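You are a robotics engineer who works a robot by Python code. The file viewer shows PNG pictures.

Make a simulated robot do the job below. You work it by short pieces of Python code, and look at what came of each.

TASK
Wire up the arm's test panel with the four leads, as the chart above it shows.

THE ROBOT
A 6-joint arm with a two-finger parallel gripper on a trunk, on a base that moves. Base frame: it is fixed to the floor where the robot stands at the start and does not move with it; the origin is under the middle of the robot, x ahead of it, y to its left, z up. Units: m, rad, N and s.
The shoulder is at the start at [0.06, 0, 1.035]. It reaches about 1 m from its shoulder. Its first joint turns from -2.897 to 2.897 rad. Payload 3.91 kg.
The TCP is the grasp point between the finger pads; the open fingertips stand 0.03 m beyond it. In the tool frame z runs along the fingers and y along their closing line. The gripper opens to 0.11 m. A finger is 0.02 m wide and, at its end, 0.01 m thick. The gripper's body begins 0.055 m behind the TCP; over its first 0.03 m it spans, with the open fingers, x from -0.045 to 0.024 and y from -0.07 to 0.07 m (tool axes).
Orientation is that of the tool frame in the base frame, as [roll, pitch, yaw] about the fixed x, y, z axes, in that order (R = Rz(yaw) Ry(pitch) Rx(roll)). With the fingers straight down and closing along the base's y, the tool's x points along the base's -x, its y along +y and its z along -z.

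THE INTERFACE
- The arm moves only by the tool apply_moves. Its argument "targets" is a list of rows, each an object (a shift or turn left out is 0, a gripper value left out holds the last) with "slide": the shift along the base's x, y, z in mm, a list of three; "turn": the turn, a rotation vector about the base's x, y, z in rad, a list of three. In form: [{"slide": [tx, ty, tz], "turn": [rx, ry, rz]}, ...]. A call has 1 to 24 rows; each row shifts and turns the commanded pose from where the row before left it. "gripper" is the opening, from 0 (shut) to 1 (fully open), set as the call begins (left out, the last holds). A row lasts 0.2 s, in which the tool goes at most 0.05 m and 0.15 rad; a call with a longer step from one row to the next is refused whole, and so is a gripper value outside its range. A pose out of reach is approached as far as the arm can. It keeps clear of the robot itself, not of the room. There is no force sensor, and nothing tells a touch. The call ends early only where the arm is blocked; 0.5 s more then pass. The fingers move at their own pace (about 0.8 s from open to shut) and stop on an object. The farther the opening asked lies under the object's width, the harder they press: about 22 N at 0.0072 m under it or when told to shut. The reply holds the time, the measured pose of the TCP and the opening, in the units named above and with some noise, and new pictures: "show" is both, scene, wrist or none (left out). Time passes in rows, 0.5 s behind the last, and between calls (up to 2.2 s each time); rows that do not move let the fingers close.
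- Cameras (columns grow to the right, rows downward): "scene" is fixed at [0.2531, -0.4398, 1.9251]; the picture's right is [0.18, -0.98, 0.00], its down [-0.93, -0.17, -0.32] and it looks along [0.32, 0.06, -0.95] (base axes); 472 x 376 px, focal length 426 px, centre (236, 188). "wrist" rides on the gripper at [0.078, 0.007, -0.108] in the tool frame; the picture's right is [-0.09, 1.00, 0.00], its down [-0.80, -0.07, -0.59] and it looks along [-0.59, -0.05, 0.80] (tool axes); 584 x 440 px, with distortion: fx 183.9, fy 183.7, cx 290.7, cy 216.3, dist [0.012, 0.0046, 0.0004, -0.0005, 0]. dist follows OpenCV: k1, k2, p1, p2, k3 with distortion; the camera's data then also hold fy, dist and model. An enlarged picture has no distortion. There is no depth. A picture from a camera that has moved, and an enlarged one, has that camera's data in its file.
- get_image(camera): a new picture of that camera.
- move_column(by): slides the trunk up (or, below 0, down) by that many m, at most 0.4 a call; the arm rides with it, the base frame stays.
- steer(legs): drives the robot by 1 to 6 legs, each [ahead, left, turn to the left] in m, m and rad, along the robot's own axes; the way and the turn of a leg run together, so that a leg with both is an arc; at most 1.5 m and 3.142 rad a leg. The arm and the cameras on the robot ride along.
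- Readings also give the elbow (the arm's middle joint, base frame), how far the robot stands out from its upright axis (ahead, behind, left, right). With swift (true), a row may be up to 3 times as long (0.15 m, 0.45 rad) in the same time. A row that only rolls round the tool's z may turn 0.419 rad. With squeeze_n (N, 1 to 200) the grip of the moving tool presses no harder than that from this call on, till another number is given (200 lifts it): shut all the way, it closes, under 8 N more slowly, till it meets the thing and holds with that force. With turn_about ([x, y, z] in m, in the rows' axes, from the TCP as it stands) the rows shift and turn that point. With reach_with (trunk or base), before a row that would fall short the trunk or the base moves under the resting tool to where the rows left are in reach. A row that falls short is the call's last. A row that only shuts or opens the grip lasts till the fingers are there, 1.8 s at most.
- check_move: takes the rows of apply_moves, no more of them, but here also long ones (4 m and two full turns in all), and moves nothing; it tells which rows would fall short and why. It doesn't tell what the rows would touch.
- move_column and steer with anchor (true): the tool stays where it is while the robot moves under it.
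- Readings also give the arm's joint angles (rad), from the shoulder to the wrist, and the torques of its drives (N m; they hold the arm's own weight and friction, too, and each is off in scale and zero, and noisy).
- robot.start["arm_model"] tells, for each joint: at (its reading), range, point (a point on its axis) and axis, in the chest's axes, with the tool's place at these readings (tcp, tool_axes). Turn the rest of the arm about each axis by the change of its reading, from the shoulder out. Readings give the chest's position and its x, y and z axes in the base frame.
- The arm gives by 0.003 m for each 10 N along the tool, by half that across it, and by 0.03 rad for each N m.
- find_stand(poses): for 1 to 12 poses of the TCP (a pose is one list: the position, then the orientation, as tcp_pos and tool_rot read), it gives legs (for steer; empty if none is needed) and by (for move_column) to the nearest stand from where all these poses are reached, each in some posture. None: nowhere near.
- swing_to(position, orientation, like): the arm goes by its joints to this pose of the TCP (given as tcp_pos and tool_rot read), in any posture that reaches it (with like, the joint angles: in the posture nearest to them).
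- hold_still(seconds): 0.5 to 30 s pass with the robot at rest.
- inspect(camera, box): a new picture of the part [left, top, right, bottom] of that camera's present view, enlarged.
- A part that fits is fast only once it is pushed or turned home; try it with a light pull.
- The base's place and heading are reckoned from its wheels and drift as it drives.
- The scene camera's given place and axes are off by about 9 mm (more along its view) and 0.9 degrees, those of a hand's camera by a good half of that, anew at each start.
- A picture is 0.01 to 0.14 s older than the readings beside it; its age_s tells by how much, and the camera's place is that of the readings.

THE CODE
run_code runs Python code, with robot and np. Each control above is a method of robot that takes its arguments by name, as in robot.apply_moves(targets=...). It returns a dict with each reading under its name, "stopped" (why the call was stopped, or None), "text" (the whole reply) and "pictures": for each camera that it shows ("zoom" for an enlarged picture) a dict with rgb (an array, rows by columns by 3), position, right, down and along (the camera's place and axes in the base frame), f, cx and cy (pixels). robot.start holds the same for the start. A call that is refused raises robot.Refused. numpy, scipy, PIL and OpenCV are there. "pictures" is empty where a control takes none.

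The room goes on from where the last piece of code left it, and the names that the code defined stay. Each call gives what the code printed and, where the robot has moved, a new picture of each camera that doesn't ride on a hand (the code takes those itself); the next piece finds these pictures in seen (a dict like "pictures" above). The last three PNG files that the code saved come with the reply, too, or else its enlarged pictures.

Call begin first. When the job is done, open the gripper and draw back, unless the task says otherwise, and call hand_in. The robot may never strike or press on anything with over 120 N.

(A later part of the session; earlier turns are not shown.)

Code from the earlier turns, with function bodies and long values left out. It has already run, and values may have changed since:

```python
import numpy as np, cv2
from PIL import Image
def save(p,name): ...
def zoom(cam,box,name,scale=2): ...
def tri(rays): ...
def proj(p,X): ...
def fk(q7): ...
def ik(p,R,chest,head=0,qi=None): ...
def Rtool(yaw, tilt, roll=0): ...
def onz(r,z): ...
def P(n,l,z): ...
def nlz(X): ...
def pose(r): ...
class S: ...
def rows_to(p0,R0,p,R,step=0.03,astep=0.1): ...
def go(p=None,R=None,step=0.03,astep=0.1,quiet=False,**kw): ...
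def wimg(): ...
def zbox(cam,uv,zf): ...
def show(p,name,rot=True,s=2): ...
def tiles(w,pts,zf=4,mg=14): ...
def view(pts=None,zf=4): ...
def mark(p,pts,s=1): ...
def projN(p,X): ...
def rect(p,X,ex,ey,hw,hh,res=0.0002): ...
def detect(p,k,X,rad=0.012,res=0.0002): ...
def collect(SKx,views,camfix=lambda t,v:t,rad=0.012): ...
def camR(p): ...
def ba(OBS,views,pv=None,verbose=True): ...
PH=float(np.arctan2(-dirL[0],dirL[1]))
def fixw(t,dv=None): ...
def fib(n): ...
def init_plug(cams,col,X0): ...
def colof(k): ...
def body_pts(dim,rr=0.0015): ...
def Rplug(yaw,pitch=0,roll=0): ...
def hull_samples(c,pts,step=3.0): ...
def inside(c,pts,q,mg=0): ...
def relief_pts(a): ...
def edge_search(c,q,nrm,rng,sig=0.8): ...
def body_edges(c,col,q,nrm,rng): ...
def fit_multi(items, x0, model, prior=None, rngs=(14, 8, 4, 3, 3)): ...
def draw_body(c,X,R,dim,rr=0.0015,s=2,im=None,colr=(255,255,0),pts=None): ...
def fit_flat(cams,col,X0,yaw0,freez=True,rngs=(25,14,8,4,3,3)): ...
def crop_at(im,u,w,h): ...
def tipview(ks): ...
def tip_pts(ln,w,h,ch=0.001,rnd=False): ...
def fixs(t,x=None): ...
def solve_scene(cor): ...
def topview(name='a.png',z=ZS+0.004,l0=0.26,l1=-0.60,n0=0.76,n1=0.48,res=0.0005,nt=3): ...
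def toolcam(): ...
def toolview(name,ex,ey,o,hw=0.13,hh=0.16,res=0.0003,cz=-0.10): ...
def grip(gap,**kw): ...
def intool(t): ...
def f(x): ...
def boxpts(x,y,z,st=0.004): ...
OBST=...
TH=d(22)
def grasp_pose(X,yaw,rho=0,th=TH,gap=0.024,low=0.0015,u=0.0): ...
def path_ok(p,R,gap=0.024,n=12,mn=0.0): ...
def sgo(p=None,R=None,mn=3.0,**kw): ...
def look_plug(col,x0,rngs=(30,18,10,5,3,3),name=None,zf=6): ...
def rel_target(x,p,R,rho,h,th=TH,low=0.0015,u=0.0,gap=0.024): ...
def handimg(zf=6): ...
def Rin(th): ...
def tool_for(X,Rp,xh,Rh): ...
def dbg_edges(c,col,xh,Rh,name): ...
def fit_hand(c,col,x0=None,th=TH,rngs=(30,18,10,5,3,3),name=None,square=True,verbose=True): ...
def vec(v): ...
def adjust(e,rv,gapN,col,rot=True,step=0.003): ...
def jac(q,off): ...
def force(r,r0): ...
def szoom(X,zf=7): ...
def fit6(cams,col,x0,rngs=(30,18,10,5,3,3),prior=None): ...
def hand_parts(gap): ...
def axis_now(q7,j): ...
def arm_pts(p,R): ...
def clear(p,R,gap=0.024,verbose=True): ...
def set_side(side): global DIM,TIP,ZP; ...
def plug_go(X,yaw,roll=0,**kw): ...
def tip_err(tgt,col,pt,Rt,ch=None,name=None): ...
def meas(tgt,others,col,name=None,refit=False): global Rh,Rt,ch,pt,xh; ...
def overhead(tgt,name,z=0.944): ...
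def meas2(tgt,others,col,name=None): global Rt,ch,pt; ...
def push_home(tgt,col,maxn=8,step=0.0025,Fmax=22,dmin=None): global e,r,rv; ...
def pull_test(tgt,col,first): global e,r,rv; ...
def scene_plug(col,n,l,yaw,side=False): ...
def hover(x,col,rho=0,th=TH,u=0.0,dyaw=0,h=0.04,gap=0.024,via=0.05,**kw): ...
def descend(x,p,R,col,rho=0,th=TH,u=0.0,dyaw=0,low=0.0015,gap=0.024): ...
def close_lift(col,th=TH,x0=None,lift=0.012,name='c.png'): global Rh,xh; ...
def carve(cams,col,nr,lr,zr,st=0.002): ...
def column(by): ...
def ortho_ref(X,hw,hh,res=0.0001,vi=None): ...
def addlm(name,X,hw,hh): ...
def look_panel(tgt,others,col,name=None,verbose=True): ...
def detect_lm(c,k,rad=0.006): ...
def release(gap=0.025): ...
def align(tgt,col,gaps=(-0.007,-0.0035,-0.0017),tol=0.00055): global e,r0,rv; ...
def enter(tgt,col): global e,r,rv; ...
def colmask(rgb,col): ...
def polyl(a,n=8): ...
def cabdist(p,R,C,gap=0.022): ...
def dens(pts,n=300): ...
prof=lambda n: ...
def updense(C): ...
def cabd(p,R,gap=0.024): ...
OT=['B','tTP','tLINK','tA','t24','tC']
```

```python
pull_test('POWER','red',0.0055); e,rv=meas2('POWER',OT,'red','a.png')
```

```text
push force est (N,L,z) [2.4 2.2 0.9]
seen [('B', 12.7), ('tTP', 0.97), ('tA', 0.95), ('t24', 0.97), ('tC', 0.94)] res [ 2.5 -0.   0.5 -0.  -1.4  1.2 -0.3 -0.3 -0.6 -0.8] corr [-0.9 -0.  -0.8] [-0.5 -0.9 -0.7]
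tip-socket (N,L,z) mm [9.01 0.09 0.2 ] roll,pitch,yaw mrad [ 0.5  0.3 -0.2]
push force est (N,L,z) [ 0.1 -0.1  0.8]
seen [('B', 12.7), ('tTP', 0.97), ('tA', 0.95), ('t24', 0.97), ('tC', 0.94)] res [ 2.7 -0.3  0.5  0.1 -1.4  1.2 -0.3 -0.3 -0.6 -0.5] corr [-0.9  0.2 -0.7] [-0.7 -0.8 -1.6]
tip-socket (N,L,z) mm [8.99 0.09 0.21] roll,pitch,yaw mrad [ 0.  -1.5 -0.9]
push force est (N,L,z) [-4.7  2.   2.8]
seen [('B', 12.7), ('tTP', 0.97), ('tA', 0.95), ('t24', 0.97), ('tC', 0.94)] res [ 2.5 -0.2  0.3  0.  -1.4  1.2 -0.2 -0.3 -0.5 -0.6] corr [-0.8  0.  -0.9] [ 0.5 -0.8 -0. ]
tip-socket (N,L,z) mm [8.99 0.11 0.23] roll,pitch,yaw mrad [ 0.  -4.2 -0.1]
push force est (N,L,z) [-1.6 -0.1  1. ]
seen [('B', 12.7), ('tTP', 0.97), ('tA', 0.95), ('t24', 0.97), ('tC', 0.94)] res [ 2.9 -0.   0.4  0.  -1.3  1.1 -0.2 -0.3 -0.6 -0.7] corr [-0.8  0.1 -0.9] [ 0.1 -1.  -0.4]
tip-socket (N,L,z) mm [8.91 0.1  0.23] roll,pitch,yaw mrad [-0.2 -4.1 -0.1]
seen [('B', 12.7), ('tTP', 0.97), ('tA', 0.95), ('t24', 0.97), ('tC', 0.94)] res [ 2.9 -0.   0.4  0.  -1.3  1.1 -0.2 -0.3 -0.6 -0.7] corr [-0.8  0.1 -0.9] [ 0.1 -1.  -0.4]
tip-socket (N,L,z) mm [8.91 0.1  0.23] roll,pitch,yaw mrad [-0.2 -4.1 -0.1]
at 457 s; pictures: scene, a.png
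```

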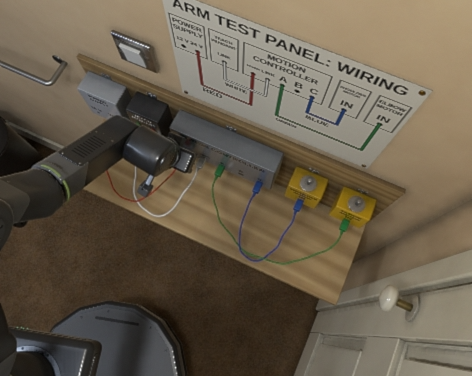

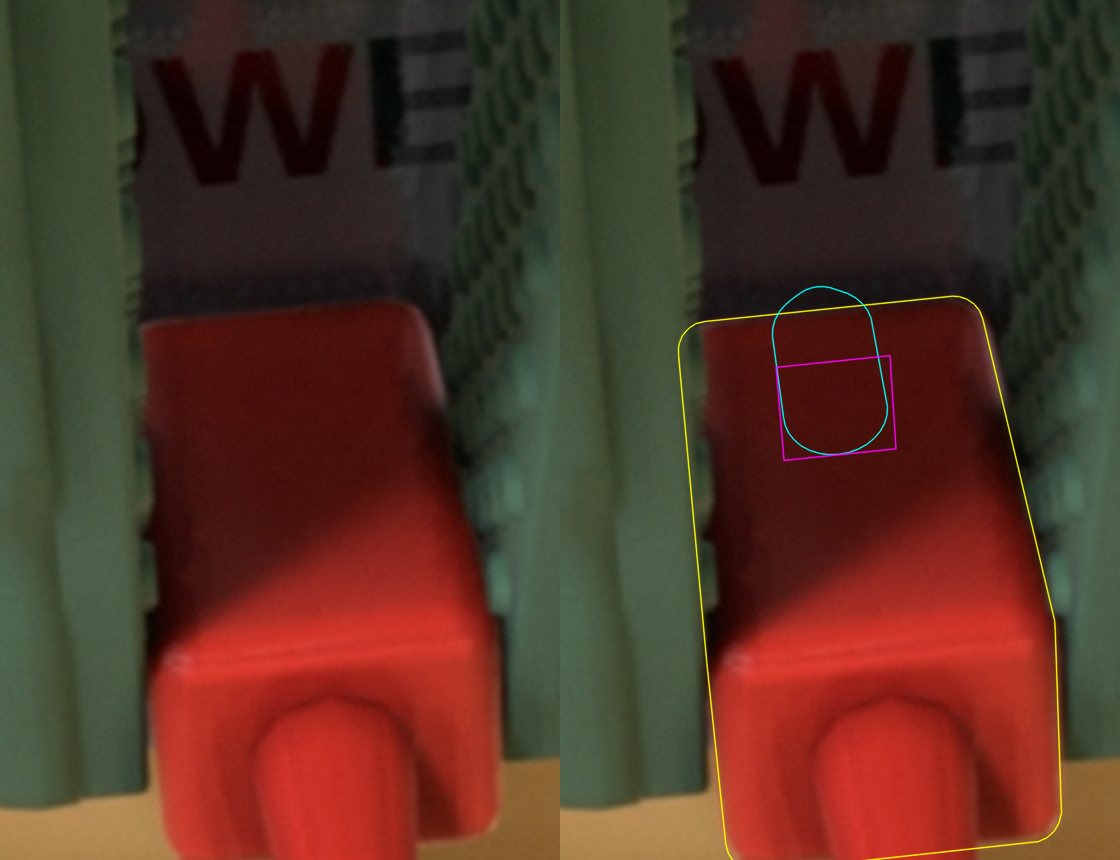

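```python
release()
OBST['plug_PW']=([0.64,-0.078,0.936],[0.69,-0.06,0.952])
sgo(P(0.50,-0.03,1.08),Rtool(PH,TH),step=0.025)
sgo(P(0.42,0.2,1.08),Rtool(PH,TH),step=0.025)
grip(0.11); robot.hold_still(seconds=5)
T=topview()
tiles=[]
for k in ['24','TP','POWER','LINK','A','C','shoulder','elbow']:
    overhead(k,'b.png',z=0.951); im=np.array(Image.open('b.png'))[40:640,100:520].copy(); cv2.putText(im,k,(5,590),0,1,(255,255,0),2); tiles.append(im)
Image.fromarray(np.vstack([np.hstack(tiles[:4]),np.hstack(tiles[4:])])).save('b.png')
c=robot.inspect(camera='scene',box=[150,0,440,200])['pictures']['zoom']
Image.fromarray(c['rgb']).resize((c['rgb'].shape[1]*3,c['rgb'].shape[0]*3),Image.BICUBIC).rotate(17,Image.BICUBIC).save('c.png')
```

```text
gap 0.0249 None
at [ 0.6107 -0.0692  1.0443] err mm [-0.7437 -0.5065  0.6076] rot mrad [-2.316   0.1976 -3.0202] gap 0.0249 q [0.33, 0.583, 0.0, 1.522, 0.079, 0.646, -0.101]
at [ 0.498  -0.0291  1.0813] err mm [-1.951   0.8719  1.3   ] rot mrad [ 0.555   4.9719 -1.7772] gap 0.0249 q [0.225, 0.304, 0.0, 1.826, -0.033, 0.634, 0.075]
at [0.4211 0.1991 1.0794] err mm [ 1.0544 -0.8904 -0.6   ] rot mrad [ 0.555   4.9719 -1.7772] gap 0.0249 q [-0.468, 0.258, 0.0, 1.958, -0.412, 0.681, 1.035]
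gap 0.11 None
at 472 s; pictures: scene, a.png, b.png, c.png
```

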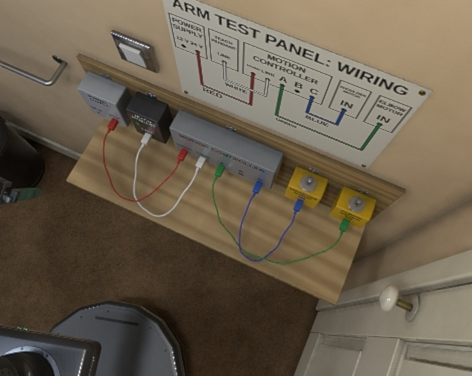

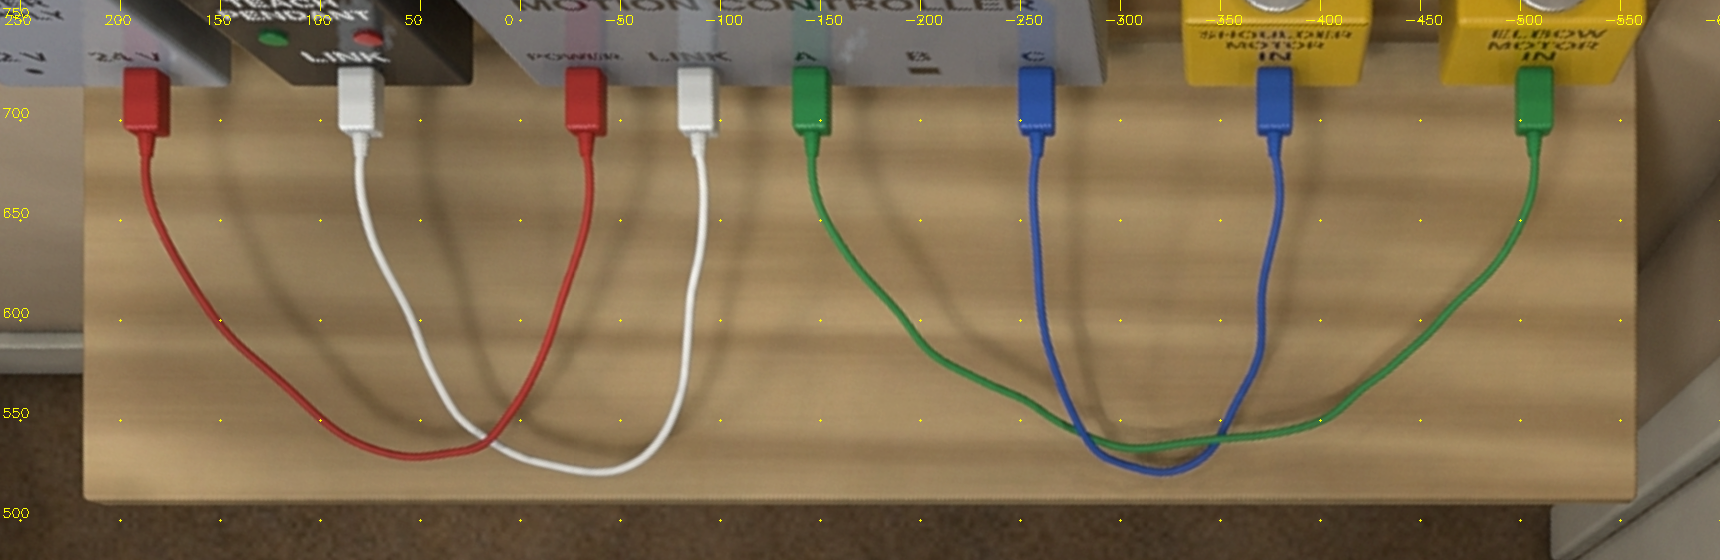

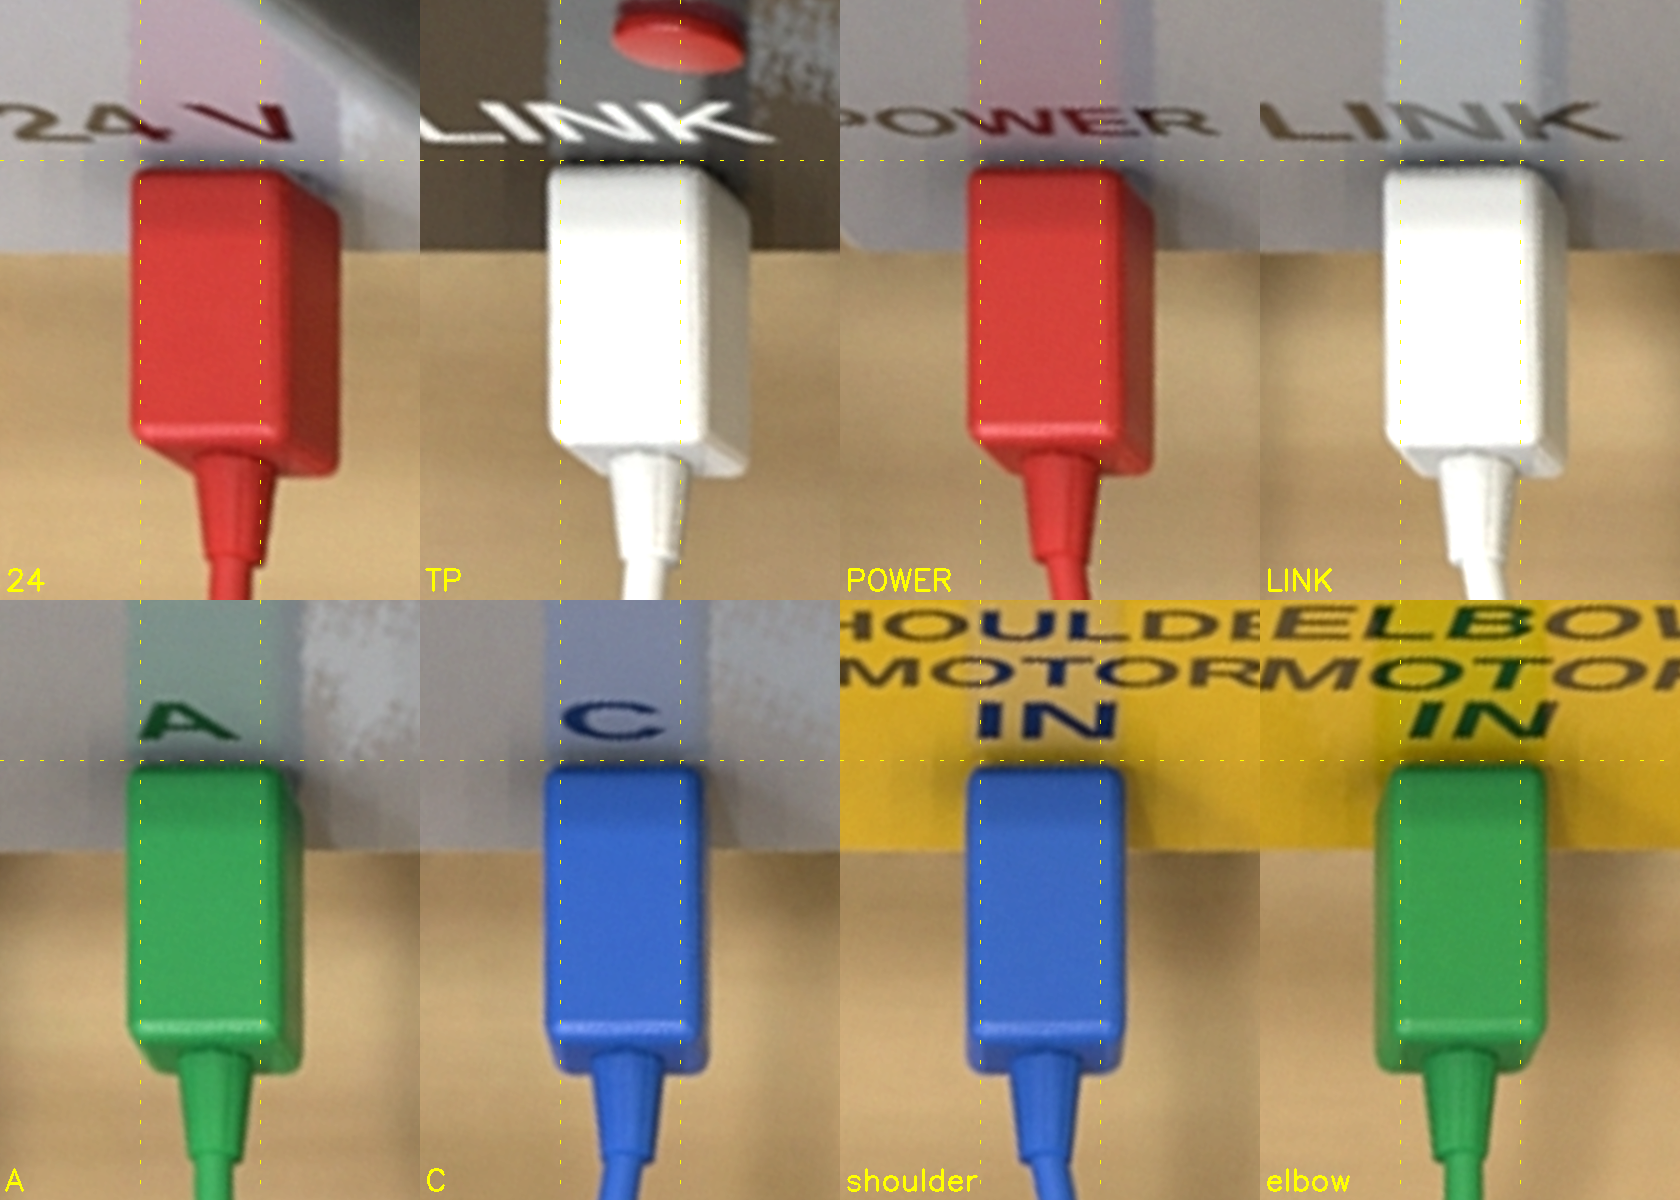

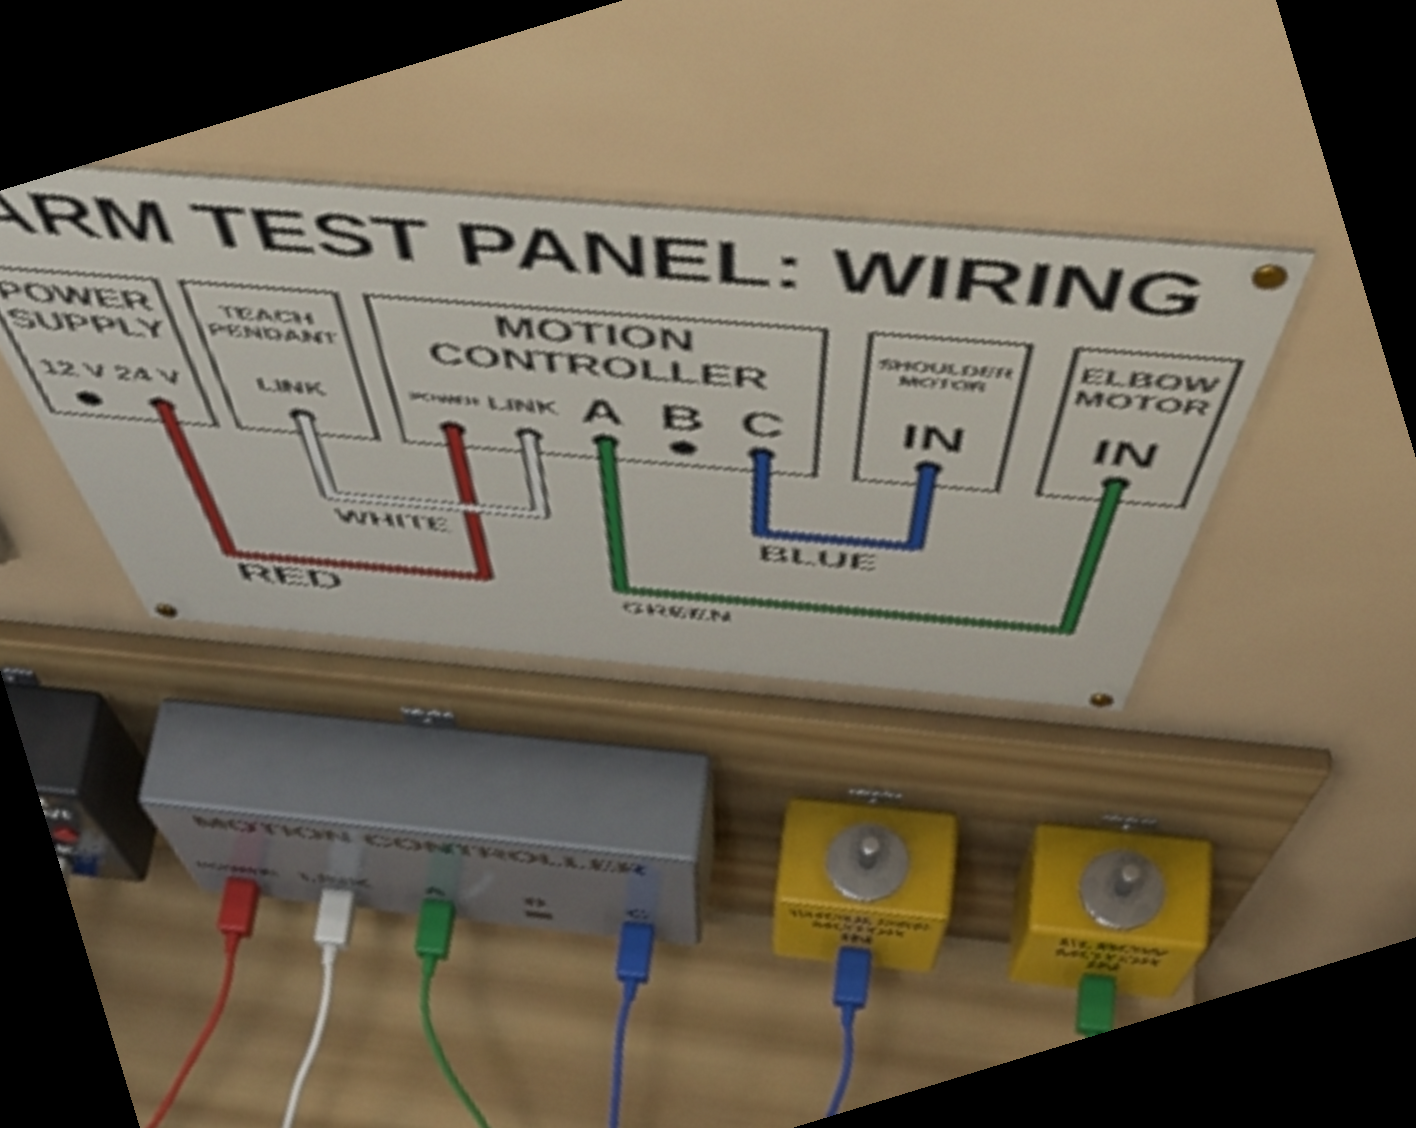

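Request:
hand_in()

```text
Handed in.
```

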